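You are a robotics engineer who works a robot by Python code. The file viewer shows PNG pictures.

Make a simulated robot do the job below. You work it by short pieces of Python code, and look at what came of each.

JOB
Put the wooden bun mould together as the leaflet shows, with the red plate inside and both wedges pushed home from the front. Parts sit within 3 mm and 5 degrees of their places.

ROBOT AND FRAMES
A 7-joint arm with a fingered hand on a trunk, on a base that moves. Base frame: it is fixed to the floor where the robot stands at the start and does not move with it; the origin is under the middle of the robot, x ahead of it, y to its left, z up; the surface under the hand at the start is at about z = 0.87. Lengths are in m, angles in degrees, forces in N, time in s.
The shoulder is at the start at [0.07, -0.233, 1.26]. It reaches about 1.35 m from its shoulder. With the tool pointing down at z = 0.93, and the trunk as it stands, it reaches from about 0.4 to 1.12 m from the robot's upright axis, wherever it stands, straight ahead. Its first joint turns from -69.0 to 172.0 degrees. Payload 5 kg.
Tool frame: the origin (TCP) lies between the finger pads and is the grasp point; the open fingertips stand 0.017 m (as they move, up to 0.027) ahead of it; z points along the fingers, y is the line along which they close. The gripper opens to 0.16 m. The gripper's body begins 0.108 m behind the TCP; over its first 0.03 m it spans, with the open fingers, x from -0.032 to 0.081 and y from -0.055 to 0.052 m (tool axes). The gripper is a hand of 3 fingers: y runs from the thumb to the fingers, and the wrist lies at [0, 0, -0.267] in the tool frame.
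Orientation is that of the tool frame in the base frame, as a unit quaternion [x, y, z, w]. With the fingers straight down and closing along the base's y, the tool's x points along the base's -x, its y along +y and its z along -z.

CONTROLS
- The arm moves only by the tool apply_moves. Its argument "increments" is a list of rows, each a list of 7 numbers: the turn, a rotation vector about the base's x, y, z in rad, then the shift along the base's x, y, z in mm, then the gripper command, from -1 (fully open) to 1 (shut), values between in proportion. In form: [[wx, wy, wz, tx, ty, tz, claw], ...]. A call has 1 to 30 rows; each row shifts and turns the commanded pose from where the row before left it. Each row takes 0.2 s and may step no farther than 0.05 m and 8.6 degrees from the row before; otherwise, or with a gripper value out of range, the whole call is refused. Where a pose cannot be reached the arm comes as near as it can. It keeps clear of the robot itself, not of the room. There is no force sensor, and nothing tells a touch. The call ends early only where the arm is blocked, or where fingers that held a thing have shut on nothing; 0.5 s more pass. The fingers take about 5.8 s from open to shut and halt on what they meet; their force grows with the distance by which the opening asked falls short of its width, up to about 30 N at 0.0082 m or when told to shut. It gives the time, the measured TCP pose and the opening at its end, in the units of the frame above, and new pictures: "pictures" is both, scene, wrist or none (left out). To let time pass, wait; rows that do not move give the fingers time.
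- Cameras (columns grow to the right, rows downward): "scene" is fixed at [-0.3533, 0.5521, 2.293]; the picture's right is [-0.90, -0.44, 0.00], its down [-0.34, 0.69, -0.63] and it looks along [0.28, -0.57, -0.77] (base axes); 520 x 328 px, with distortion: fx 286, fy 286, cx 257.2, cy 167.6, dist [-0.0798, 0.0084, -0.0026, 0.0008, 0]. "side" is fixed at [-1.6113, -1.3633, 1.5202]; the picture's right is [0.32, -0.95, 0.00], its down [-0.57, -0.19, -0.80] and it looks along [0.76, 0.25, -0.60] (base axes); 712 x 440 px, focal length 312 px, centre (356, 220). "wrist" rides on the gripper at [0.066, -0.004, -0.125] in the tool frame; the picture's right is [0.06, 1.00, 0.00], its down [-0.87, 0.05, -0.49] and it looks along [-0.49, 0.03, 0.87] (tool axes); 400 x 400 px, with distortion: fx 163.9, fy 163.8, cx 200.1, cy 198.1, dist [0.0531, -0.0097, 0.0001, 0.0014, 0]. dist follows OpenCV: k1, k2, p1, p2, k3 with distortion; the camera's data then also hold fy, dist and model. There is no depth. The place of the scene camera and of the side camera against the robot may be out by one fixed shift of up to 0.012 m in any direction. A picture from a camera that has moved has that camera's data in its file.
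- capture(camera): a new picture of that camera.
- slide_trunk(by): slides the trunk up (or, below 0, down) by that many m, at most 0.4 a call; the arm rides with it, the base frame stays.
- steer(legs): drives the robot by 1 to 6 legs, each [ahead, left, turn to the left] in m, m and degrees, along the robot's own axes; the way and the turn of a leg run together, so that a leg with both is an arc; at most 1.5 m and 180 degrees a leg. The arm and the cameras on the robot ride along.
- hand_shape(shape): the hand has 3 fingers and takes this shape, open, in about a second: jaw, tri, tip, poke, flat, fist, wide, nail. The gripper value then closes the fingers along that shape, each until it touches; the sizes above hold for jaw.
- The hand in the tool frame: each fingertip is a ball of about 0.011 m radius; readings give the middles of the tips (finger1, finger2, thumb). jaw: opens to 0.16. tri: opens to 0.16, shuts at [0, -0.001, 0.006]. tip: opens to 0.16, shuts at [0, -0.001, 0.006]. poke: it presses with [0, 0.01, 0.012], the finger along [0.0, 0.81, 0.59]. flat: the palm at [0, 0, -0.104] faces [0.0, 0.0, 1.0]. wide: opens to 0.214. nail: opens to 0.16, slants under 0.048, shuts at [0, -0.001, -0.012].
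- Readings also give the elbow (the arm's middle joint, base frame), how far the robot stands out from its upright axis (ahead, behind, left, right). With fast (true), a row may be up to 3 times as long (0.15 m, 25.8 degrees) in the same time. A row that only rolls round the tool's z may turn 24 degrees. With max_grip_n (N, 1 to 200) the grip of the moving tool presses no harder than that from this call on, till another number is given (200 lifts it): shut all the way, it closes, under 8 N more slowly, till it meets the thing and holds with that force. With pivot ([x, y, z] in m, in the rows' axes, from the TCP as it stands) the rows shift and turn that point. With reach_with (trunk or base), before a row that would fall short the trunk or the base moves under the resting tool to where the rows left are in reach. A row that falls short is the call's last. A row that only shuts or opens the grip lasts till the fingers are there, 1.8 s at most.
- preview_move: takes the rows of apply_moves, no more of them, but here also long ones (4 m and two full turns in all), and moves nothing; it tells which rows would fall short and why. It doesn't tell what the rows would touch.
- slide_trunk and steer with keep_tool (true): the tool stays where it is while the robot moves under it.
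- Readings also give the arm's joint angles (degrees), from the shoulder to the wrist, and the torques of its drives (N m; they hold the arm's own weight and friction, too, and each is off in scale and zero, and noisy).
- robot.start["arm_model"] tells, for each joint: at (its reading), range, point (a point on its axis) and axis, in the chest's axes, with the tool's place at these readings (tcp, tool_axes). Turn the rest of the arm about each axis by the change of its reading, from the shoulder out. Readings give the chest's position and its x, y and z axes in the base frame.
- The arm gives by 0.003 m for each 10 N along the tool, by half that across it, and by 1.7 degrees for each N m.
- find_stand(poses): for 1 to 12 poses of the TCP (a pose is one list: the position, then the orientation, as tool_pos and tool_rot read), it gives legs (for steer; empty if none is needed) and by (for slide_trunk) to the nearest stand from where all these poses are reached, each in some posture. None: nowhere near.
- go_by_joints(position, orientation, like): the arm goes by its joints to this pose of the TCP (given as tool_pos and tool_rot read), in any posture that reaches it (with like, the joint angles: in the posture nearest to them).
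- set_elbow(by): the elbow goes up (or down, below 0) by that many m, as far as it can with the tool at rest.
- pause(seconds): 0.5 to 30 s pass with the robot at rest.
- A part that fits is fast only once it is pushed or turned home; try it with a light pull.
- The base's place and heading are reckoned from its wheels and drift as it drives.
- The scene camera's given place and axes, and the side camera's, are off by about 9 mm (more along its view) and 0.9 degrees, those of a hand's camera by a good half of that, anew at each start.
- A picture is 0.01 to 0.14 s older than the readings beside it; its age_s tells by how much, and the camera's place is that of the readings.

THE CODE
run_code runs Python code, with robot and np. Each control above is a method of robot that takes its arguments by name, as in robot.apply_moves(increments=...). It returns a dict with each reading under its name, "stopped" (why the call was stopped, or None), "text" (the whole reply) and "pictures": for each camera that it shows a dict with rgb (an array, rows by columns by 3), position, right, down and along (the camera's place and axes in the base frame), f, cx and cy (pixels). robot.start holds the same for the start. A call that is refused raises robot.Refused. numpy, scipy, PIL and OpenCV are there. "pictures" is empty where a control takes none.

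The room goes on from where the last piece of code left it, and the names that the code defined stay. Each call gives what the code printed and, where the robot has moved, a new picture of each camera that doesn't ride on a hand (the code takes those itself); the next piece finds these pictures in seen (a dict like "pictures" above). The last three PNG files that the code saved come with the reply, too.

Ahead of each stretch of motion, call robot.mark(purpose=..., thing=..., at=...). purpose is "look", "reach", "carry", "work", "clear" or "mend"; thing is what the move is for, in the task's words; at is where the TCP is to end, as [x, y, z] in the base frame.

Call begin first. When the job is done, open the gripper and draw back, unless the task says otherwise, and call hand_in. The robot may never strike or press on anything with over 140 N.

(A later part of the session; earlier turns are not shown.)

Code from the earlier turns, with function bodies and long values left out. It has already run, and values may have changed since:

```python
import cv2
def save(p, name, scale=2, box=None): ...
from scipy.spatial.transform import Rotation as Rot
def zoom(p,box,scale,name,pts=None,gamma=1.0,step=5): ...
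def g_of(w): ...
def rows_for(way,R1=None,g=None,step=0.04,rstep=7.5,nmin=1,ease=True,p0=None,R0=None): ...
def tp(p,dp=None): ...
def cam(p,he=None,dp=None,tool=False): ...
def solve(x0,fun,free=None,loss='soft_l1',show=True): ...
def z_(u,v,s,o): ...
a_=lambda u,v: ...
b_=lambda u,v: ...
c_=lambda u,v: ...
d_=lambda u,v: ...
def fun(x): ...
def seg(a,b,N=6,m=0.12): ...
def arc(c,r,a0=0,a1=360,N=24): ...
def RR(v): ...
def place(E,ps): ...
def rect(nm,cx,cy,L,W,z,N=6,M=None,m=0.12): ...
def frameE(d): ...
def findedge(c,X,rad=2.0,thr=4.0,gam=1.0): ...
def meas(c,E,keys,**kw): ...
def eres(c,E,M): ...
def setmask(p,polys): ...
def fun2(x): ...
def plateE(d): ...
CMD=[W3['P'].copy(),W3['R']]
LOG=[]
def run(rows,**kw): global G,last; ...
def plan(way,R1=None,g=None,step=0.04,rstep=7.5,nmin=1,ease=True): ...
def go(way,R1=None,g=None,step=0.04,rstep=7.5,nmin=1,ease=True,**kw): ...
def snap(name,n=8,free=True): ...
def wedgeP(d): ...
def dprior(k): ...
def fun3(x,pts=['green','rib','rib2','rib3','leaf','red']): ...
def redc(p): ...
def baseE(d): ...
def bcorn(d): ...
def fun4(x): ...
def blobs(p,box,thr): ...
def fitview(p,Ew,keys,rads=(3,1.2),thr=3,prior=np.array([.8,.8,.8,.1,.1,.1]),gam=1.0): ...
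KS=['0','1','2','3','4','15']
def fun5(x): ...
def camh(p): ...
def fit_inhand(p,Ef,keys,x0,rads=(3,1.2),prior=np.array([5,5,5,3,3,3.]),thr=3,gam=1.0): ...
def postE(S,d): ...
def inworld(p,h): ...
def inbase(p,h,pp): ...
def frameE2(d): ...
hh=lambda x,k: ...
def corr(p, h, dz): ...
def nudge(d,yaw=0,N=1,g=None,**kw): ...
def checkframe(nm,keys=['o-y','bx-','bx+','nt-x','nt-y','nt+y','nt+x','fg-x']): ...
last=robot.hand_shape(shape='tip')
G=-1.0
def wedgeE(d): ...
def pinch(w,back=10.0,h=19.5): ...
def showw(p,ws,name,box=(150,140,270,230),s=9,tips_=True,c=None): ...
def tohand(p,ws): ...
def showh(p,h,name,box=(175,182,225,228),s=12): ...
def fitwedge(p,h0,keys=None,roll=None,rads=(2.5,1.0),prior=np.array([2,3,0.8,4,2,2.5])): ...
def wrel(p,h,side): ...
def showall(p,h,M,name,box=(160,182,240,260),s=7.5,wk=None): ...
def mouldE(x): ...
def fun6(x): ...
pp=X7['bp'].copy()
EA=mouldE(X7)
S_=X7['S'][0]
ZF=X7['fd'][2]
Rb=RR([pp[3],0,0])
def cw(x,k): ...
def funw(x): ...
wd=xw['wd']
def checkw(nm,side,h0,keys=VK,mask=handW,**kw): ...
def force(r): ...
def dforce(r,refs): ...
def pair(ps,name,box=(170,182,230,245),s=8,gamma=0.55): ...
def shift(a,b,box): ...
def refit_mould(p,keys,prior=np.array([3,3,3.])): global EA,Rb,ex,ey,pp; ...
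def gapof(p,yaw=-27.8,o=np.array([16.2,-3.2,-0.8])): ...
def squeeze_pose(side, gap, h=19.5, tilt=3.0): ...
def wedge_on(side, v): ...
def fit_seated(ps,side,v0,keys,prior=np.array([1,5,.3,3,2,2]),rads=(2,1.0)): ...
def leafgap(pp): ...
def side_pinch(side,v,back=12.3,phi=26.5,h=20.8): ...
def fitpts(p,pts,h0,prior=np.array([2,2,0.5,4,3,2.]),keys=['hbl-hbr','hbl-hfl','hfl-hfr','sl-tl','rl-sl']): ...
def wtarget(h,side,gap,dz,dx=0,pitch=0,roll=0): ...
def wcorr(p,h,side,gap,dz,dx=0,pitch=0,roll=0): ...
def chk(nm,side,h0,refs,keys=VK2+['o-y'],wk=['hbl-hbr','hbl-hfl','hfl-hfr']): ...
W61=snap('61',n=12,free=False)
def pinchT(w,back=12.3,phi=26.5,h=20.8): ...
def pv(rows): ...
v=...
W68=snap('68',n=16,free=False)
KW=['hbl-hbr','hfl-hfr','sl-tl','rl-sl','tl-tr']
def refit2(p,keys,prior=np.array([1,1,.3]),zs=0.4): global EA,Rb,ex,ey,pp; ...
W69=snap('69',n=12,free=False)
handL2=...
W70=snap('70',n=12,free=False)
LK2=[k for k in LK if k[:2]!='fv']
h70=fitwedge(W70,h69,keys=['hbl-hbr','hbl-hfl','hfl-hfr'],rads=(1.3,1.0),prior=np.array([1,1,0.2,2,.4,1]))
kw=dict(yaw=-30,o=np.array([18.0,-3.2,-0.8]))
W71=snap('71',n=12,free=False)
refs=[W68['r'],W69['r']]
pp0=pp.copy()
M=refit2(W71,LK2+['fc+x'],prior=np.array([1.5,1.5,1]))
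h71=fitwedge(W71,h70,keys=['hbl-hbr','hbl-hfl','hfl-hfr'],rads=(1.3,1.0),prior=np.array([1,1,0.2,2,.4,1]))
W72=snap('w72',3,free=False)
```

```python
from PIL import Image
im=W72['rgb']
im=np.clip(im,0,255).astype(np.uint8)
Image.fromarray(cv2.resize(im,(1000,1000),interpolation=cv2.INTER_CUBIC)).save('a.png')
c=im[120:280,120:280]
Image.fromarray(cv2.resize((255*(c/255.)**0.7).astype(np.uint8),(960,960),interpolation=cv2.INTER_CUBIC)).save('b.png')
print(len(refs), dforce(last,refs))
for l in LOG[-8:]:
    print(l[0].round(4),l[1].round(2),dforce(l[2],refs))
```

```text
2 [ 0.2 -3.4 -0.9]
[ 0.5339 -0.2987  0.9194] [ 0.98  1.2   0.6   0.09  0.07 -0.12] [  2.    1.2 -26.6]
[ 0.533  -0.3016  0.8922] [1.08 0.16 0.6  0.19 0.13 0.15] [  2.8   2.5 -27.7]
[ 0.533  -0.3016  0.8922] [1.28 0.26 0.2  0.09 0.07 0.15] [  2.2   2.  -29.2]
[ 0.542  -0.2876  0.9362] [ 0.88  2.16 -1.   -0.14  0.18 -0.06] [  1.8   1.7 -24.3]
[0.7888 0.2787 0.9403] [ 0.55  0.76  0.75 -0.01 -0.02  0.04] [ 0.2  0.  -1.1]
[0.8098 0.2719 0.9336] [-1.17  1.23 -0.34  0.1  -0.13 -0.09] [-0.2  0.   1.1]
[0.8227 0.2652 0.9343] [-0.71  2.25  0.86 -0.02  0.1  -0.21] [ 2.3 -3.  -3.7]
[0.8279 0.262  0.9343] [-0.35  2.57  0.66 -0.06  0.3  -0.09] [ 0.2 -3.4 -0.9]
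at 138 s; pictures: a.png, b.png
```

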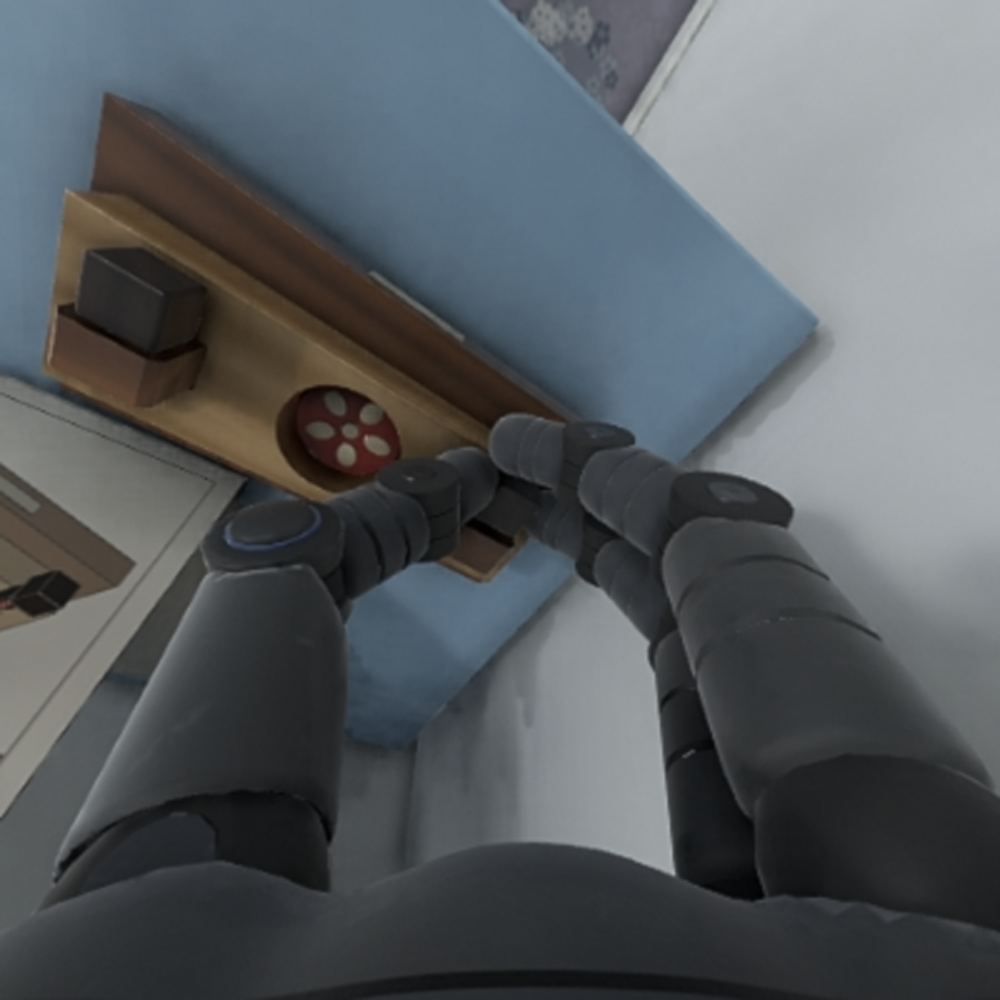

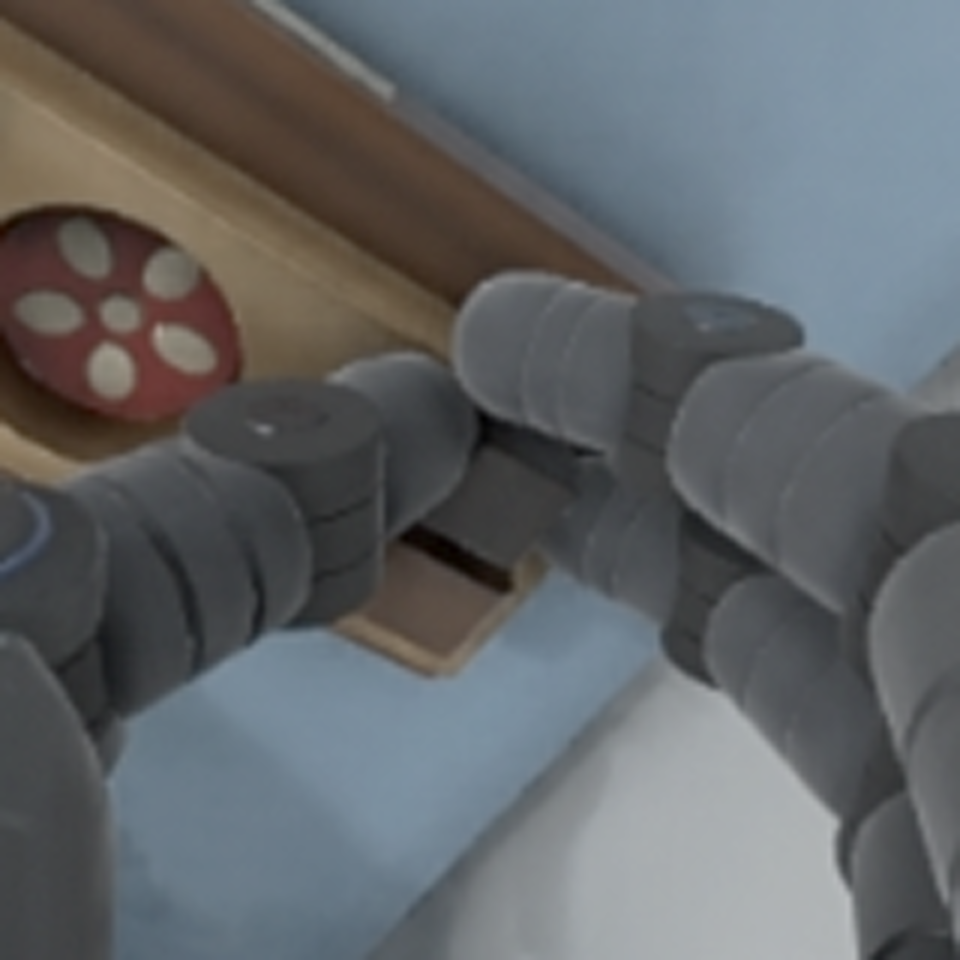

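```python
ds=[[-0.5,-0.2,-0.4],[-0.1,-1.0,-0.1],[0,-1.1,0],[0,-1.0,0]]
tot=Rb.apply(np.sum(ds,0))/1000
robot.mark(purpose='work',thing='second wedge',at=[float(x) for x in CMD[0]+tot])
run([[0,0,0,*Rb.apply(d),G] for d in ds])
print(dforce(last,refs))
W73=snap('w73',6,free=False)
g_=gapof(W73,**kw)
im=np.clip(W73['rgb'],0,255).astype(np.uint8)
c=im[120:280,120:280]
Image.fromarray(cv2.resize((255*(c/255.)**0.7).astype(np.uint8),(960,960),interpolation=cv2.INTER_CUBIC)).save('b.png')
Image.fromarray(g_).save('a.png')
```

```text
stopped None t 139.5 pos [0.8294 0.2627 0.9356] psi 7.75 zaxis [ 0.047   0.0453 -0.9979] w 0.0074
  q [111.9, 2.1, -121.0, 83.4, -59.2, 22.6, 74.8] tq [55.61, 7.43, 13.84, -8.91, -0.24, -1.36, -0.53] tips [[0.0152, 0.0064, 0.0027], [-0.0154, 0.0175, 0.007], [0.0, -0.0136, 0.0034]] trunk [-0.65, 0.29] elbow [0.598, -0.1021, 1.4508]
  cmd [0.8306 0.2602 0.9338] meas-cmd [-1.24  2.54  1.76 -0.06  0.3  -0.09]
[ 0.6 -5.3 -3.3]
  snap w73 mean reading - cmd [-0.4   2.14  1.73]
back edge -17.65 front edge -0.80 post edge 2.85 band 3.65 min 1.3
at 140 s; pictures: scene, side, b.png, a.png
```

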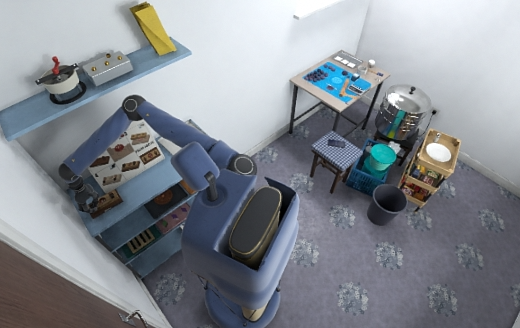

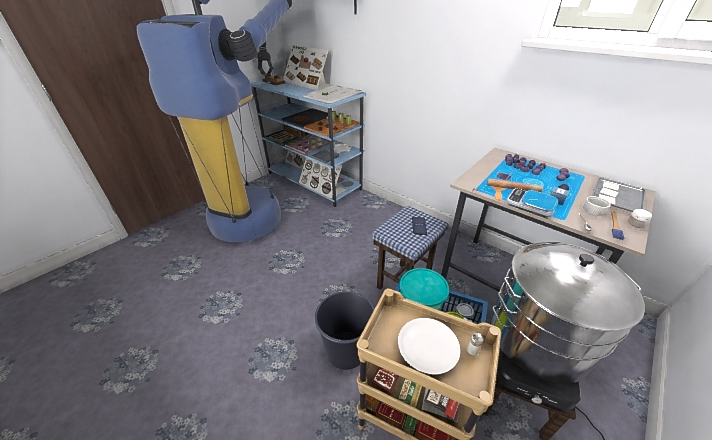

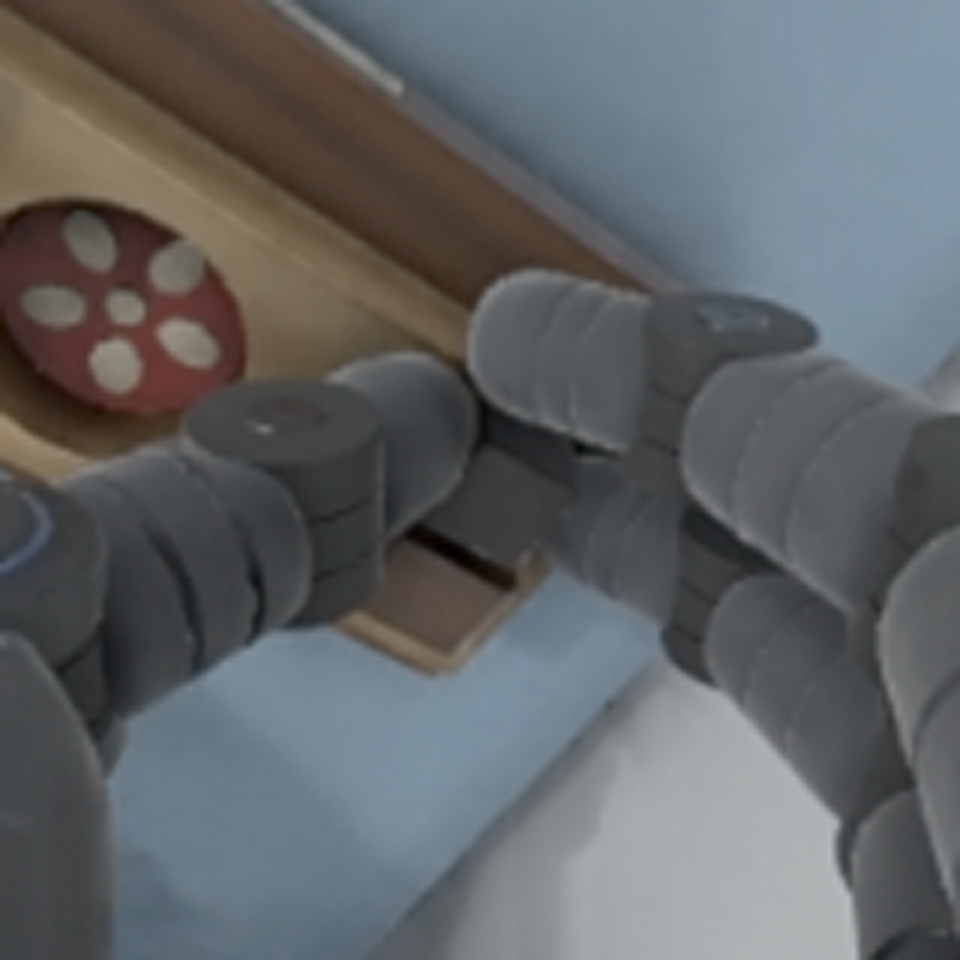

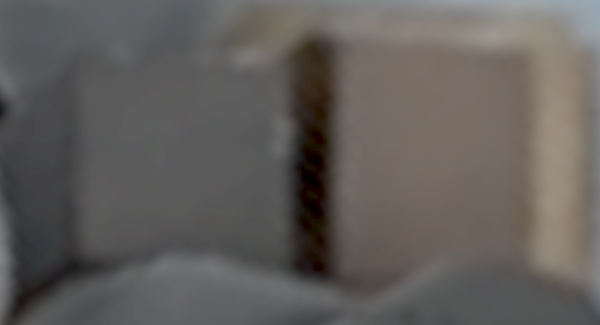

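```python
pp_old=pp.copy()
pp[0]+=1.0;pp[1]-=0.6;pp[3]-=0.8
M=refit2(W73,LK2,prior=np.array([3,3,2.]))
print(pp,pp-pp_old)
print('left post moved',(pp[:3]+Rb.apply([S_,0,0]))-(pp_old[:3]+RR([pp_old[3],0,0]).apply([S_,0,0])))
print(wd, S_, ZF)
```

```text
rms 0.73 128
  m [832.85 202.34  65.89] +- [0.61 0.62 0.13]
  d [-0.03  0.01  0.45 -0.26  0.08 -0.  ] +- [0.59 0.59 0.27 0.14 0.09 0.1 ]
  fo [ 0.09 -0.61] +- [0.15 0.12]
[832.84694805 202.33974631 893.02748731  65.88906971] [ 1.67721513 -0.75186346  0.         -0.63111474]
left post moved [ 2.28224813 -1.01865644  0.        ]
[17.51152157 16.86482065 19.51833396 10.13611486  9.40471751 16.22376418  9.72203809 28.05496199  6.98397161  5.63660389] 60.03135590124225 21.788678728723834
at 140 s; pictures: none, as the robot has not moved
```

```python
ds=[[0,0,1.2],[0,-0.9,0.1],[0,-0.9,0]]
tot=Rb.apply(np.sum(ds,0))/1000
robot.mark(purpose='work',thing='second wedge',at=[float(x) for x in CMD[0]+tot])
run([[0,0,0,*Rb.apply(d),G] for d in ds])
print(dforce(last,refs))
W74=snap('w74',6,free=False)
g_=gapof(W74,**kw)
im=np.clip(W74['rgb'],0,255).astype(np.uint8)
c=im[120:280,120:280]
Image.fromarray(cv2.resize((255*(c/255.)**0.7).astype(np.uint8),(960,960),interpolation=cv2.INTER_CUBIC)).save('b.png')
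Image.fromarray(g_).save('a.png')
pp_old=pp.copy()
M=refit2(W74,LK2,prior=np.array([3,3,2.]))
print(pp,pp-pp_old)
print('left post moved',(pp[:3]+Rb.apply([S_,0,0]))-(pp_old[:3]+RR([pp_old[3],0,0]).apply([S_,0,0])))
```

```text
stopped None t 140.2 pos [0.8302 0.2611 0.9369] psi 7.75 zaxis [ 0.047   0.0453 -0.9979] w 0.0069
  q [112.0, 2.2, -121.0, 83.4, -59.2, 22.5, 74.7] tq [57.61, 9.06, 14.62, -6.41, -0.16, -0.64, -0.21] tips [[0.0152, 0.0064, 0.0027], [-0.0154, 0.0175, 0.007], [0.0, -0.0136, 0.0034]] trunk [-0.65, 0.29] elbow [0.5982, -0.1, 1.4513]
  cmd [0.8323 0.2594 0.9351] meas-cmd [-2.09  1.67  1.76 -0.06  0.3  -0.09]
[-0.6 -2.8 -0.2]
  snap w74 mean reading - cmd [-1.68  1.61  1.32]
back edge -17.60 front edge -0.65 post edge 2.60 band 3.25 min 0.3
rms 0.74 133
  m [832.92 201.87  65.35] +- [0.61 0.62 0.13]
  d [-0.    0.02 -0.1  -0.25  0.03  0.  ] +- [0.59 0.59 0.23 0.13 0.09 0.1 ]
  fo [-0.69 -0.67] +- [0.16 0.11]
[832.9166986  201.86568812 893.02748731  65.34809187] [ 0.06975055 -0.4740582   0.         -0.54097784]
left post moved [ 0.58600616 -0.70804029  0.        ]
at 140 s; pictures: scene, side, b.png, a.png
```

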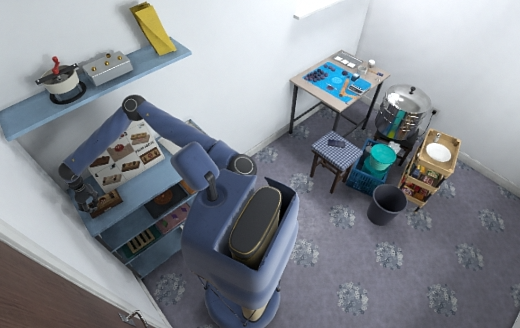

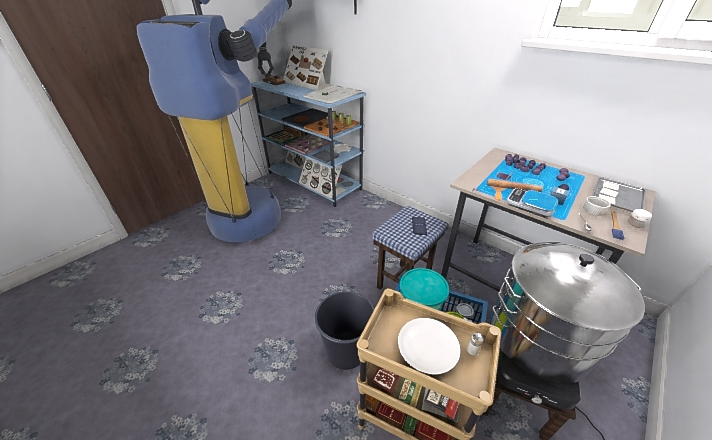

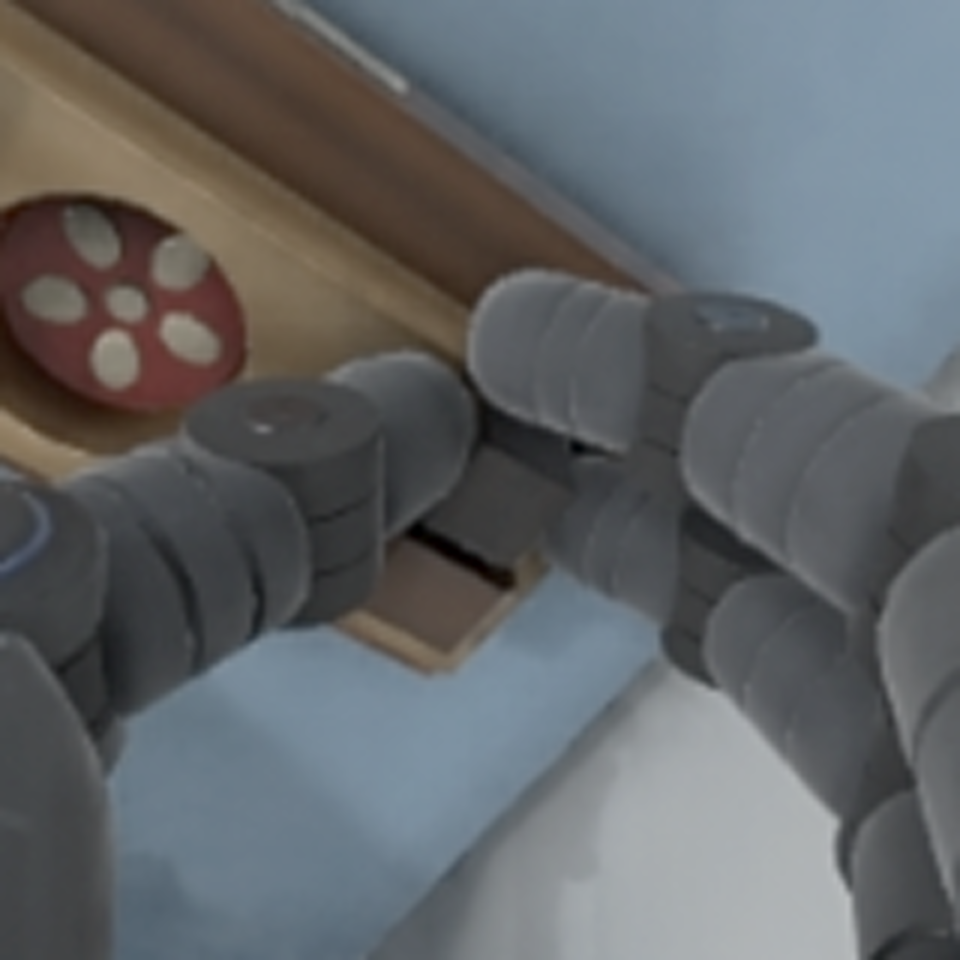

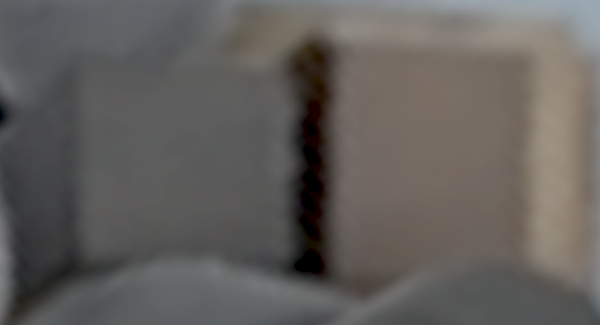

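```python
Ps,Rs_,ws=squeeze_pose(1,1.4)
print(Ps,Rs_.as_quat(),ws,CMD[0],(Ps-CMD[0])*1000,Rb.inv().apply((Ps-CMD[0])*1000))
print((Rs_*CMD[1].inv()).as_rotvec(degrees=True))
# earlier squeeze on wedge 1, for comparison
for i,l in enumerate(LOG):
    r_=l[2]
    R_=Rot.from_quat(r_['tool_rot']);y=R_.apply([0,1,0]);psi=np.degrees(np.arctan2(-y[0],y[1]))
    if i>15: print(i,r_['clock'],l[0].round(4),round(psi,1),r_['width'],r_['shape'],r_['fingertips'])
```

```text
[0.85048097 0.25985625 0.93789624] [-0.53967408  0.84146697 -0.02203459  0.01413186] 0.03 [0.83228525 0.25942597 0.93514336] [18.19572216  0.4302809   2.75288478] [  7.98057953 -16.35786651   2.75288478]
[-6.44767671 -0.46329024 57.30764656]
16 37.9 [0.8321 0.2081 0.9621] 68.6 0.0535 jaw [[0.0152, 0.0366, 0.006], [-0.0156, 0.0376, 0.0064], [-0.0002, -0.0367, 0.0039]]
17 38.4 [0.8307 0.2077 0.9609] 68.1 0.0535 jaw [[0.0152, 0.0366, 0.006], [-0.0156, 0.0376, 0.0064], [-0.0002, -0.0367, 0.0039]]
18 39.6 [0.831  0.2072 0.9529] 68.1 0.0534 jaw [[0.0152, 0.0366, 0.006], [-0.0156, 0.0376, 0.0064], [-0.0002, -0.0367, 0.0039]]
19 41.2 [0.831  0.2069 0.9259] 68.1 0.0535 jaw [[0.0152, 0.0366, 0.006], [-0.0156, 0.0376, 0.0064], [-0.0002, -0.0367, 0.0039]]
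20 42.3 [0.8312 0.2065 0.9111] 68.1 0.0535 jaw [[0.0148, 0.038, 0.0068], [-0.0156, 0.0376, 0.0064], [-0.0002, -0.0367, 0.0039]]
21 43.9 [0.8312 0.2065 0.9126] 68.1 0.0685 jaw [[0.0153, 0.0435, 0.0063], [-0.015, 0.0444, 0.0063], [-0.0001, -0.0471, 0.0054]]
22 46.6 [0.772 0.17  0.975] 13.2 0.0985 jaw [[0.0157, 0.0598, 0.0064], [-0.0146, 0.0604, 0.0056], [-0.0002, -0.0616, 0.0043]]
23 52.2 [ 0.7271 -0.5163  0.925 ] 13.0 0.0335 tip [[0.0149, 0.027, 0.0065], [-0.0157, 0.0271, 0.0053], [0.0005, -0.0264, 0.0038]]
24 53.9 [ 0.7217 -0.5217  0.8936] 37.0 0.0224 tip [[0.0148, 0.0211, 0.0059], [-0.015, 0.0213, 0.0063], [-0.0005, -0.0228, 0.0055]]
25 55.2 [ 0.7217 -0.5217  0.8936] 37.0 0.0105 tip [[0.0145, 0.0026, 0.0005], [-0.0151, 0.0166, 0.0073], [0.0001, -0.0127, 0.0033]]
26 57.0 [ 0.7097 -0.4917  0.9436] 32.3 0.0093 tip [[0.0145, 0.0026, 0.0005], [-0.0151, 0.0166, 0.0073], [0.0001, -0.0127, 0.0033]]
27 61.6 [0.7499 0.1665 0.9403] 7.1 0.0075 tip [[0.015, 0.0044, 0.0034], [-0.015, 0.0157, 0.006], [-0.0007, -0.0159, 0.0047]]
28 62.5 [0.7542 0.1666 0.9369] 6.1 0.0074 tip [[0.015, 0.0044, 0.0034], [-0.0149, 0.0158, 0.0077], [-0.0007, -0.0159, 0.0047]]
29 64.9 [0.7697 0.1597 0.9355] 6.1 0.0074 tip [[0.0146, 0.0042, 0.0023], [-0.0149, 0.0158, 0.0077], [-0.0007, -0.0159, 0.0047]]
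30 66.2 [0.7809 0.1553 0.9355] 6.1 0.0075 tip [[0.015, 0.0058, 0.0027], [-0.0149, 0.0158, 0.0077], [0.0004, -0.0152, 0.0045]]
31 67.5 [0.7863 0.1528 0.9355] 6.2 0.0064 tip [[0.0144, 0.0064, 0.004], [-0.0149, 0.0158, 0.0077], [-0.0003, -0.0156, 0.0049]]
32 68.3 [0.7884 0.1519 0.9355] 6.1 0.0065 tip [[0.0151, 0.007, 0.0048], [-0.0149, 0.0158, 0.0077], [-0.0003, -0.0156, 0.0049]]
33 69.4 [0.7846 0.1534 0.9355] 6.0 0.0068 tip [[0.0153, 0.0062, 0.0028], [-0.0149, 0.0158, 0.0077], [-0.0003, -0.0156, 0.0049]]
34 70.9 [0.7585 0.1635 0.9355] 5.9 0.0067 tip [[0.0137, 0.0052, 0.0036], [-0.0149, 0.0158, 0.0077], [-0.0003, -0.0156, 0.0049]]
35 72.7 [0.7873 0.152  0.9355] 6.6 0.0068 tip [[0.0137, 0.0052, 0.0036], [-0.0149, 0.0158, 0.0077], [-0.0003, -0.0156, 0.0049]]
36 74.2 [0.7873 0.152  0.9355] 6.4 0.0234 tip [[0.0149, 0.0195, 0.0063], [-0.0151, 0.0203, 0.006], [-0.0002, -0.0248, 0.0052]]
37 77.1 [0.8073 0.1498 0.9639] 71.8 0.0453 tip [[0.0156, 0.0332, 0.0066], [-0.0151, 0.0334, 0.0073], [-0.0003, -0.0349, 0.0045]]
38 78.5 [0.8079 0.1491 0.9381] 71.0 0.0433 tip [[0.0148, 0.0316, 0.007], [-0.015, 0.0319, 0.007], [0.0002, -0.0342, 0.0047]]
39 80.4 [0.8079 0.1491 0.9381] 71.1 0.0278 tip [[0.0151, 0.0232, 0.0061], [-0.015, 0.0237, 0.0059], [-0.0005, -0.0252, 0.0035]]
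40 81.8 [0.8079 0.1491 0.9381] 71.1 0.0361 tip [[0.0151, 0.029, 0.0064], [-0.0154, 0.0284, 0.0064], [-0.0004, -0.0297, 0.0051]]
41 85.1 [0.7896 0.1505 0.9356] 8.0 0.0223 tip [[0.0154, 0.0211, 0.0063], [-0.0151, 0.0211, 0.0059], [0.0003, -0.0229, 0.0051]]
42 86.4 [0.7896 0.1505 0.9356] 8.0 0.0102 tip [[0.0148, 0.0103, 0.005], [-0.0152, 0.0173, 0.0075], [0.0, -0.0157, 0.0039]]
43 87.7 [0.7872 0.1513 0.9356] 8.0 0.0093 tip [[0.015, 0.0087, 0.0055], [-0.0152, 0.0173, 0.0075], [0.0, -0.0157, 0.0039]]
44 89.2 [0.7622 0.1596 0.9368] 8.0 0.0089 tip [[0.0151, 0.0111, 0.0051], [-0.0152, 0.0173, 0.0075], [0.0, -0.0179, 0.0053]]
45 91.5 [0.7889 0.1515 0.9357] 7.7 0.0086 tip [[0.0148, 0.0106, 0.0062], [-0.0147, 0.0157, 0.0064], [0.0, -0.0179, 0.0053]]
46 92.8 [0.788  0.1518 0.9357] 7.7 0.0193 tip [[0.0149, 0.0196, 0.0074], [-0.0148, 0.0211, 0.0073], [0.0001, -0.0234, 0.0051]]
47 95.6 [0.8101 0.1484 0.9637] 73.2 0.0478 tip [[0.015, 0.0345, 0.0063], [-0.0154, 0.0342, 0.0064], [-0.0001, -0.0363, 0.0051]]
48 97.0 [0.8082 0.1485 0.9366] 73.1 0.0478 tip [[0.015, 0.0345, 0.0063], [-0.0154, 0.0342, 0.0064], [-0.0001, -0.0363, 0.0051]]
49 104.0 [0.8082 0.1485 0.9366] 71.5 0.0391 tip [[0.0148, 0.0284, 0.005], [-0.0152, 0.0289, 0.0049], [0.0003, -0.0296, 0.0034]]
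50 105.4 [0.7955 0.153  0.9366] 67.9 0.0388 tip [[0.0148, 0.0284, 0.005], [-0.0152, 0.0289, 0.0049], [0.0003, -0.0296, 0.0034]]
51 106.5 [0.7955 0.153  0.9366] 68.0 0.0498 tip [[0.0144, 0.034, 0.006], [-0.0153, 0.0343, 0.0065], [-0.0002, -0.0358, 0.0039]]
52 109.9 [0.7713 0.1612 0.9356] 3.9 0.0216 tip [[0.015, 0.0209, 0.0052], [-0.0153, 0.0213, 0.0054], [-0.0001, -0.0238, 0.0047]]
53 111.4 [0.7695 0.1585 0.9362] 4.0 0.0112 tip [[0.0153, 0.0063, 0.0018], [-0.0148, 0.0177, 0.0061], [-0.0002, -0.014, 0.0029]]
54 112.2 [0.7685 0.1589 0.9369] 4.1 0.0105 tip [[0.0153, 0.0063, 0.0018], [-0.0146, 0.0167, 0.0067], [-0.0002, -0.0153, 0.0041]]
55 113.5 [0.7536 0.1659 0.9373] 4.0 0.01 tip [[0.0152, 0.0052, 0.0024], [-0.0146, 0.0167, 0.0067], [0.0, -0.0135, 0.0029]]
56 114.4 [0.7486 0.1681 0.9373] 3.9 0.01 tip [[0.0152, 0.0052, 0.0024], [-0.0146, 0.0167, 0.0067], [0.0, -0.0135, 0.0029]]
57 115.8 [0.7622 0.1611 0.9357] 5.1 0.009 tip [[0.0152, 0.0052, 0.0024], [-0.0146, 0.0167, 0.0067], [-0.0002, -0.0149, 0.004]]
58 117.1 [0.7725 0.156  0.9359] 5.2 0.009 tip [[0.0152, 0.0052, 0.0024], [-0.0146, 0.0167, 0.0067], [-0.0002, -0.0149, 0.004]]
59 118.2 [0.7781 0.154  0.9354] 6.1 0.0089 tip [[0.0158, 0.0042, 0.0024], [-0.0151, 0.0175, 0.0061], [-0.0002, -0.0149, 0.004]]
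60 119.0 [0.7804 0.153  0.9354] 6.1 0.0089 tip [[0.0158, 0.0042, 0.0024], [-0.0151, 0.0175, 0.0061], [-0.0002, -0.0149, 0.004]]
61 120.3 [0.7804 0.153  0.9354] 6.1 0.0185 tip [[0.0154, 0.009, 0.003], [-0.0152, 0.0204, 0.0065], [0.0, -0.022, 0.0038]]
62 121.7 [0.7604 0.1584 0.9704] 6.1 0.0257 tip [[0.0144, 0.0241, 0.0063], [-0.015, 0.0229, 0.0072], [0.0001, -0.0254, 0.0043]]
63 125.6 [ 0.5339 -0.2987  0.9194] -107.7 0.0293 tip [[0.0144, 0.0251, 0.0058], [-0.015, 0.0257, 0.007], [0.0005, -0.0266, 0.0054]]
64 127.3 [ 0.533  -0.3016  0.8922] -108.4 0.0187 tip [[0.0154, 0.0198, 0.0059], [-0.0145, 0.0193, 0.006], [-0.0008, -0.0204, 0.0049]]
65 128.4 [ 0.533  -0.3016  0.8922] -108.4 0.011 tip [[0.0147, 0.006, 0.0017], [-0.0146, 0.0166, 0.0059], [-0.0004, -0.0148, 0.0039]]
66 129.9 [ 0.542  -0.2876  0.9362] -101.6 0.0075 tip [[0.0152, 0.0051, 0.0031], [-0.0148, 0.0176, 0.0068], [0.0001, -0.0136, 0.004]]
67 134.1 [0.7888 0.2787 0.9403] 6.4 0.0073 tip [[0.0152, 0.0051, 0.0031], [-0.0154, 0.0175, 0.007], [0.0004, -0.0148, 0.0038]]
68 135.7 [0.8098 0.2719 0.9336] 7.1 0.0073 tip [[0.0152, 0.0051, 0.0031], [-0.0154, 0.0175, 0.007], [0.0004, -0.0148, 0.0038]]
69 137.1 [0.8227 0.2652 0.9343] 6.9 0.0074 tip [[0.0152, 0.0051, 0.0031], [-0.0154, 0.0175, 0.007], [0.0, -0.0136, 0.0034]]
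70 138.4 [0.8279 0.262  0.9343] 7.9 0.0075 tip [[0.0152, 0.0034, 0.0027], [-0.0154, 0.0175, 0.007], [0.0, -0.0136, 0.0034]]
71 139.5 [0.8306 0.2602 0.9338] 7.9 0.0074 tip [[0.0152, 0.0064, 0.0027], [-0.0154, 0.0175, 0.007], [0.0, -0.0136, 0.0034]]
72 140.2 [0.8323 0.2594 0.9351] 7.9 0.0069 tip [[0.0152, 0.0064, 0.0027], [-0.0154, 0.0175, 0.007], [0.0, -0.0136, 0.0034]]
at 140 s; pictures: none, as the robot has not moved
```

```python
Ps,Rs_,ws=squeeze_pose(1,1.4)
Ph=Ps+np.array([0,0,0.026])
robot.mark(purpose='reach',thing='second wedge',at=[float(x) for x in Ps])
run([[0,0,0,*Rb.apply([0,0.8,0.3]),g_of(0.02)]])
up=[[0,0.5,3],[0,1,8],[0,0.5,9]]
rows=[[0,0,0,*Rb.apply(d),g_of(0.026)] for d in up]
p0=CMD[0]+Rb.apply(np.sum(up,0))/1000
r2=rows_for([p0+np.array([0.003,0,0.006]),Ph],Rs_,g_of(0.044),0.04,7.5,1,True,p0=p0,R0=CMD[1])
rows+=[list(r) for r in r2]
print(np.round(rows,3))
tx=pv(rows);print(tx)
assert 'every row is in reach' in tx
run(rows)
W75=snap('w75',8)
im=np.clip(W75['rgb'],0,255).astype(np.uint8)
Image.fromarray(cv2.resize(im,(1000,1000),interpolation=cv2.INTER_CUBIC)).save('a.png')
c=im[100:260,120:280]
Image.fromarray(cv2.resize((255*(c/255.)**0.7).astype(np.uint8),(960,960),interpolation=cv2.INTER_CUBIC)).save('b.png')
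```

```text
stopped None t 141.4 pos [0.8308 0.2594 0.9358] psi 7.74 zaxis [ 0.0489  0.0474 -0.9977] w 0.0205
  q [112.0, 2.4, -121.0, 83.6, -59.1, 22.3, 74.7] tq [55.0, 6.46, 16.49, -5.76, -0.07, 0.07, -0.4] tips [[0.0155, 0.0186, 0.0057], [-0.015, 0.0208, 0.0067], [0.0, -0.0216, 0.0047]] trunk [-0.65, 0.29] elbow [0.5989, -0.1059, 1.4525]
  cmd [0.8316 0.2598 0.9354] meas-cmd [-0.76 -0.36  0.36  0.06  0.2  -0.09]
[[ 0.     0.     0.    -0.454  0.209  3.     0.675]
 [ 0.     0.     0.    -0.909  0.417  8.     0.675]
 [ 0.     0.     0.    -0.454  0.209  9.     0.675]
 [-0.007 -0.001  0.063  0.517  0.     1.736  0.731]
 [-0.014 -0.001  0.125  1.349  0.     3.108  0.694]
 [-0.014 -0.001  0.125  1.734 -0.003  1.413  0.656]
 [-0.014 -0.001  0.125  2.156 -0.043  0.714  0.619]
 [-0.014 -0.001  0.125  2.591 -0.09   0.578  0.581]
 [-0.014 -0.001  0.125  3.019 -0.132  0.439  0.544]
 [-0.014 -0.001  0.125  3.44  -0.167  0.296  0.506]
 [-0.014 -0.001  0.125  3.855 -0.196  0.15   0.469]
 [-0.007 -0.001  0.063  2.081 -0.107  0.019  0.45 ]]
every row is in reach
fingertips at the last pose, as now bent (base frame): [[0.827, 0.255, 0.956], [0.838, 0.283, 0.955], [0.871, 0.251, 0.96]]
stopped None t 144.3 pos [0.8499 0.2611 0.9633] psi 65.25 zaxis [ 0.0479 -0.0192 -0.9987] w 0.0437
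  q [117.4, -3.2, -128.7, 79.8, -55.5, 30.5, 18.4] tq [56.63, 8.59, 14.1, -7.94, -0.14, 0.0, -0.18] tips [[0.0153, 0.0333, 0.0062], [-0.0143, 0.0337, 0.007], [0.0004, -0.0348, 0.0059]] trunk [-0.65, 0.29] elbow [0.5776, -0.0507, 1.4978]
  cmd [0.8505 0.2599 0.9639] meas-cmd [-0.58  1.24 -0.6   0.16 -0.02 -0.09]
  snap w75 mean reading - cmd [ 0.26  0.53 -0.82]
at 144 s; pictures: scene, side, a.png, b.png
```

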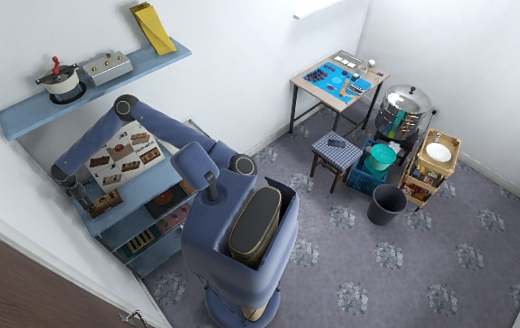

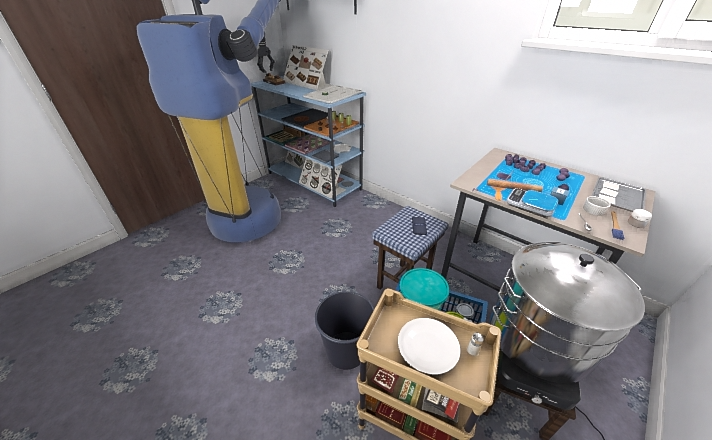

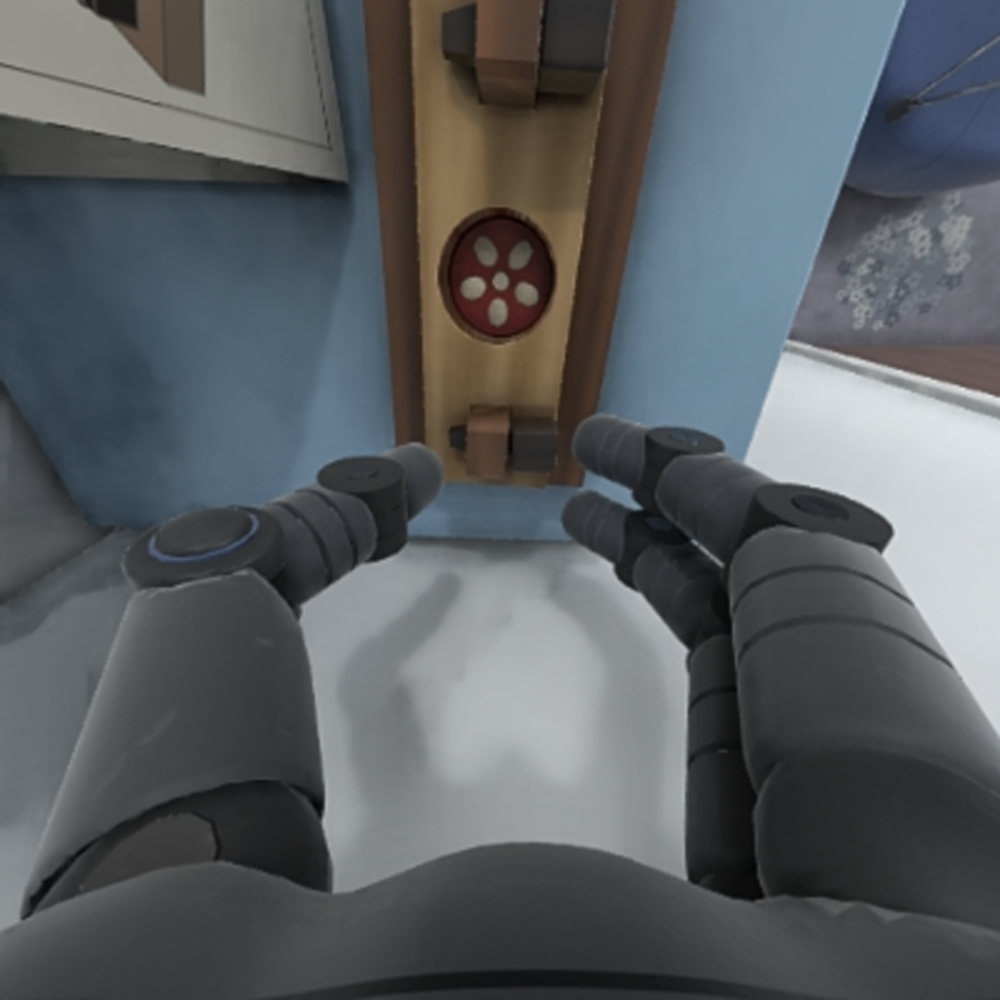

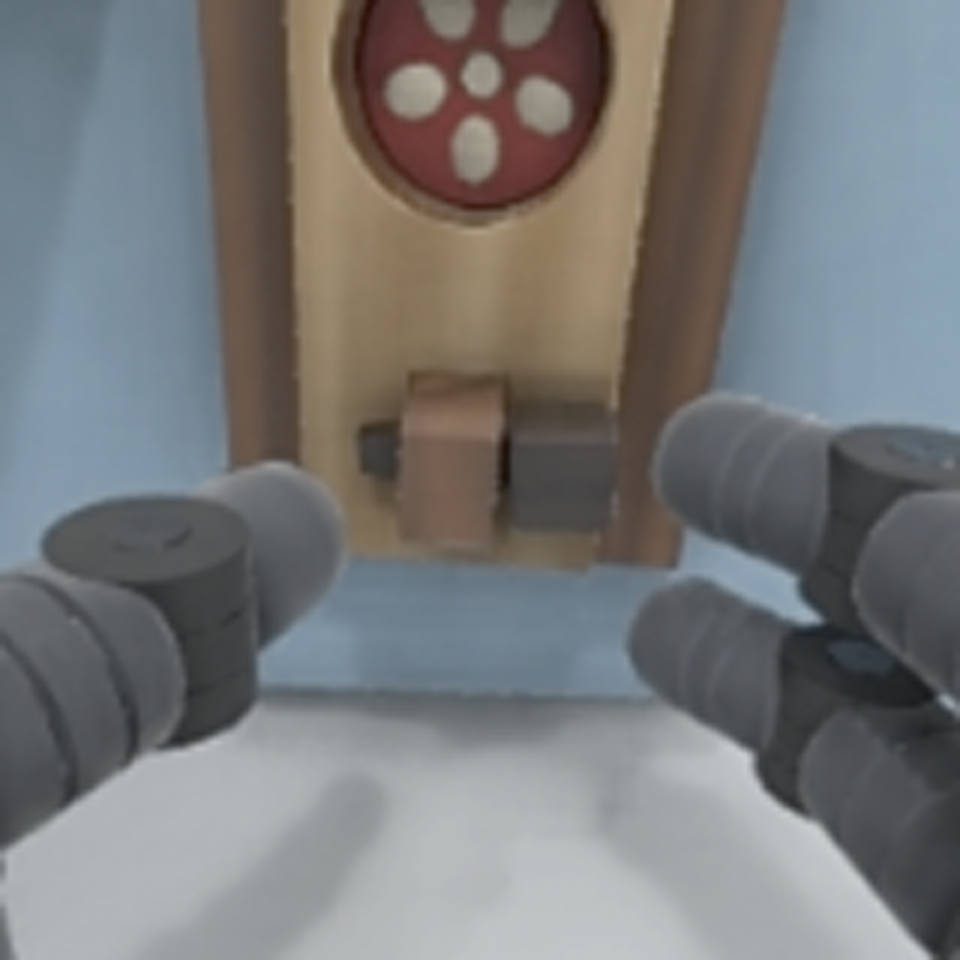

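```python
print(KS,KW)
pp_old=pp.copy()
K3=['Fo+y','Fo-y','Fo+x','Fc','o+y','o-y','o+x','nt+y','nt-y','nt+x','ft+y','ft-y']
M=refit2(W75,K3,prior=np.array([2,2,1.]))
print(pp,pp-pp_old)
E=wedgeE(wd);print(list(E.keys()))
v=fit_seated([W75],1,[0,1.8,0,0,0,0],[KS[0] if isinstance(KS[0],list) else KS])
print(v)
Ew=place(E,wedge_on(1,v))
zoom(cam(W75,dp=W75['dp']),(160,145,245,205),12,'a.png',pts=[EA[k] for k in K3]+[Ew[k] for k in Ew],gamma=0.6)
zoom(cam(W75,dp=W75['dp']),(160,145,245,205),12,'b.png',gamma=0.6)
Ps2,Rs2,ws=squeeze_pose(1,1.5)
print(Ps2,Rb.inv().apply((Ps2-CMD[0])*1000),(Rs2*CMD[1].inv()).as_rotvec(degrees=True))
```

```text
['0', '1', '2', '3', '4', '15'] ['hbl-hbr', 'hfl-hfr', 'sl-tl', 'rl-sl', 'tl-tr']
rms 0.53 146
  m [833.02 201.84  64.99] +- [0.59 0.59 0.12]
  d [-0.01  0.    0.62  0.02  0.04  0.  ] +- [0.57 0.57 0.22 0.09 0.08 0.1 ]
  fo [-0.41 -0.51] +- [0.14 0.1 ]
[833.01641176 201.83664144 893.02748731  64.99140996] [ 0.09971316 -0.02904668  0.         -0.35668192]
['hbl-hbr', 'hfl-hfr', 'tl-tr', 'gbl-gbr', 't0l-t0r', 'sl-sr', 'hbl-hfl', 'gbl-gfl', 'hbl-gbl', 'hfl-gfl', 'rl-sl', 'sl-tl', 'r0l-s0l', 's0l-t0l', 'hbr-hfr', 'gbr-gfr', 'hbr-gbr', 'hfr-gfr', 'rr-sr', 'sr-tr', 'r0r-s0r', 's0r-t0r', 'hfL', 'hfR']
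Traceback (most recent call last):
  File "code97", line 7, in <module>
    v=fit_seated([W75],1,[0,1.8,0,0,0,0],[KS[0] if isinstance(KS[0],list) else KS])
  File "code59", line 12, in fit_seated
    Ms=[meas(cam(p),place(wedgeE(wd),wedge_on(side,x['v'])),k,rad=rad,thr=1.2) for p,k in zip(ps,keys)]
        ~~~~^^^^^^^^^^^^^^^^^^^^^^^^^^^^^^^^^^^^^^^^^^^^^^^^^^^^^^^^^^^^^^^^^^
  File "code15", line 36, in meas
    def meas(c,E,keys,**kw): return {k:m for k in keys for m in [findedge(c,E[k],**kw)] if len(m)}
                                                                            ~^^^
KeyError: '0'
at 144 s; pictures: none, as the robot has not moved
```

```python
KWW=['hbl-hbr','hfl-hfr','tl-tr','hbl-hfl','hbr-hfr']
v=fit_seated([W75],1,[0,1.8,0,0,0,0],[KWW])
print(v)
Ew=place(E,wedge_on(1,v))
zoom(cam(W75,dp=W75['dp']),(160,145,245,205),12,'a.png',pts=[EA[k] for k in K3]+[Ew[k] for k in Ew],gamma=0.6)
zoom(cam(W75,dp=W75['dp']),(160,145,245,205),12,'b.png',gamma=0.6)
Ps2,Rs2,ws=squeeze_pose(1,1.5)
print(Ps2,Rb.inv().apply((Ps2-CMD[0])*1000),(Rs2*CMD[1].inv()).as_rotvec(degrees=True))
```

```text
rms 0.53 39
  v [-0.95  2.26 -0.08  3.16 -0.57 -2.35] +- [0.6  0.19 0.31 1.3  0.72 1.58]
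[-0.9543669   2.26241215 -0.07555459  3.15910954 -0.57212066 -2.35420535]
[0.8508961  0.25973785 0.93789363] [  0.06819452  -0.42626247 -26.0026168 ] [ 0.         -0.         -0.35668192]
at 144 s; pictures: a.png, b.png
```

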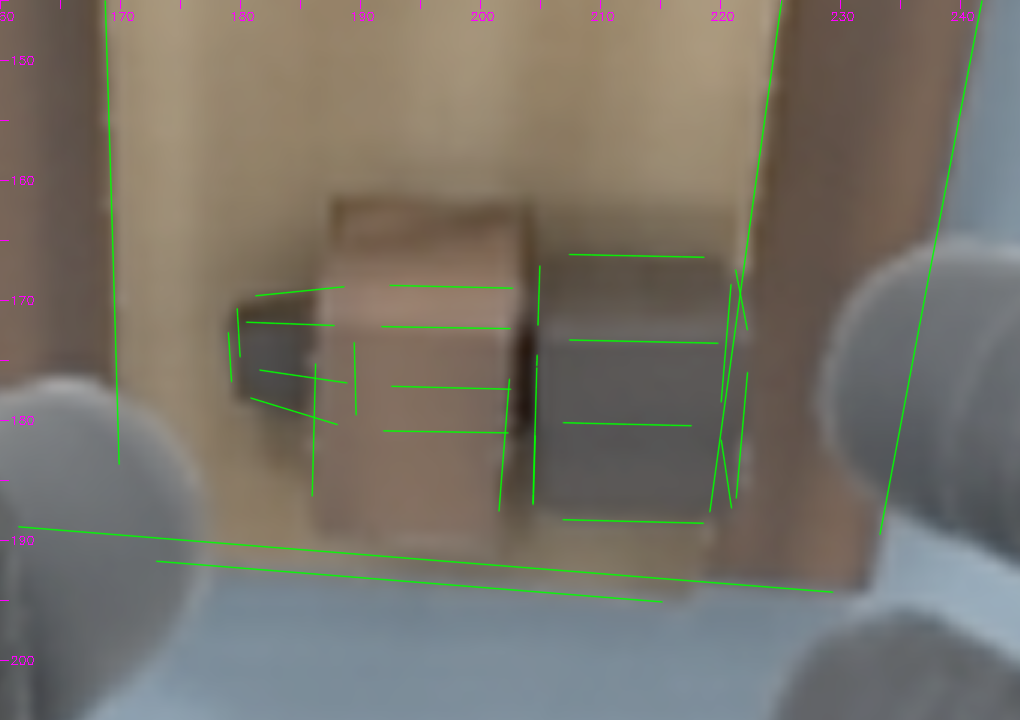

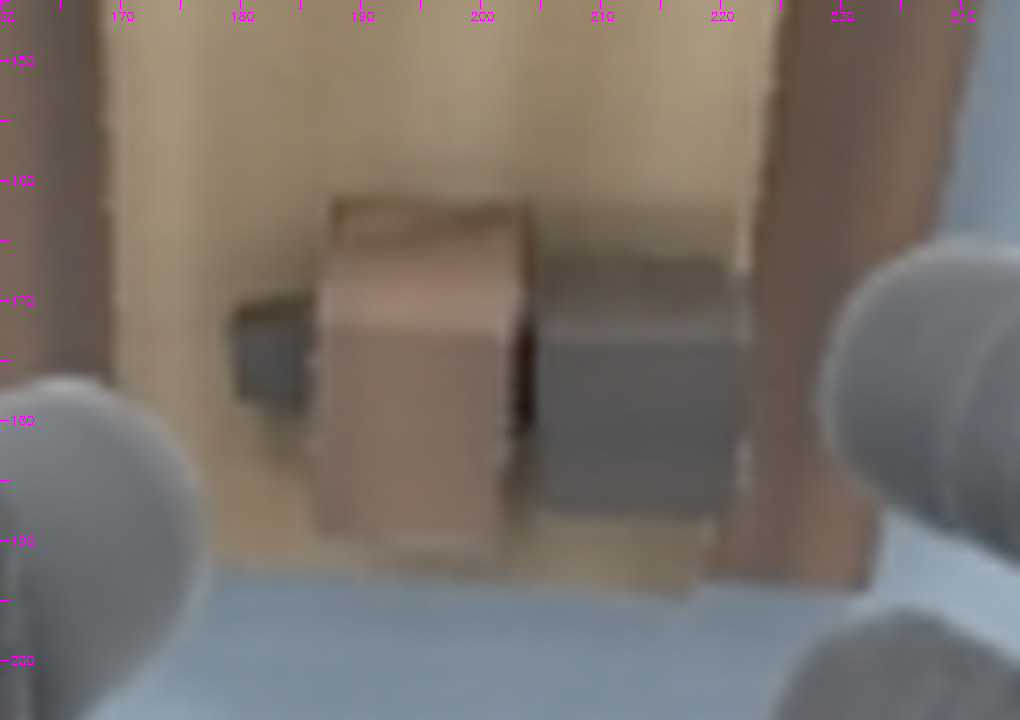

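```python
Ps2,Rs2,ws=squeeze_pose(1,1.2)
Ps2=Ps2+Rb.apply([-0.4,0,0.3])/1000
go([Ps2],Rs2,g_of(0.043),step=0.009)
robot.mark(purpose='work',thing='second wedge',at=[float(x) for x in Ps2])
run([[0,0,0,0,0,0,g_of(0.018)],[0,0,0,0,0,0,g_of(0.018)]],max_grip_n=20)
W76=snap('w76',8,free=False)
im=np.clip(W76['rgb'],0,255).astype(np.uint8)
Image.fromarray(cv2.resize(im,(1000,1000),interpolation=cv2.INTER_CUBIC)).save('a.png')
zoom(W76,(160,160,245,230),12,'b.png',gamma=0.6);
```

```text
stopped None t 145.4 pos [0.8501 0.261  0.9384] psi 65.25 zaxis [ 0.0484 -0.0236 -0.9986] w 0.0434
  q [115.6, -3.4, -129.1, 79.6, -55.0, 28.8, 18.6] tq [57.56, 10.24, 16.27, -8.12, 0.0, -0.23, -0.36] tips [[0.0153, 0.0333, 0.0062], [-0.0149, 0.0324, 0.0077], [0.0004, -0.0348, 0.0059]] trunk [-0.65, 0.29] elbow [0.5845, -0.0499, 1.4802]
  cmd [0.8509 0.2593 0.9382] meas-cmd [-0.76  1.69  0.2  -0.1  -0.05  0.26]
stopped None t 147.4 pos [0.8498 0.261  0.9387] psi 64.99 zaxis [ 0.0456 -0.0231 -0.9987] w 0.0257
  q [115.6, -3.3, -129.0, 79.6, -55.0, 29.0, 18.7] tq [58.22, 10.68, 14.68, -7.52, -0.3, -0.17, -0.51] tips [[0.0142, 0.0257, 0.0056], [-0.0154, 0.0169, 0.0053], [-0.0002, -0.0246, 0.0036]] trunk [-0.65, 0.29] elbow [0.5839, -0.0521, 1.4801]
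  cmd [0.8509 0.2593 0.9382] meas-cmd [-1.06  1.69  0.5  -0.06  0.11  0.  ]
  snap w76 mean reading - cmd [-0.23  1.38  0.  ]
at 147 s; pictures: scene, side, a.png, b.png
```

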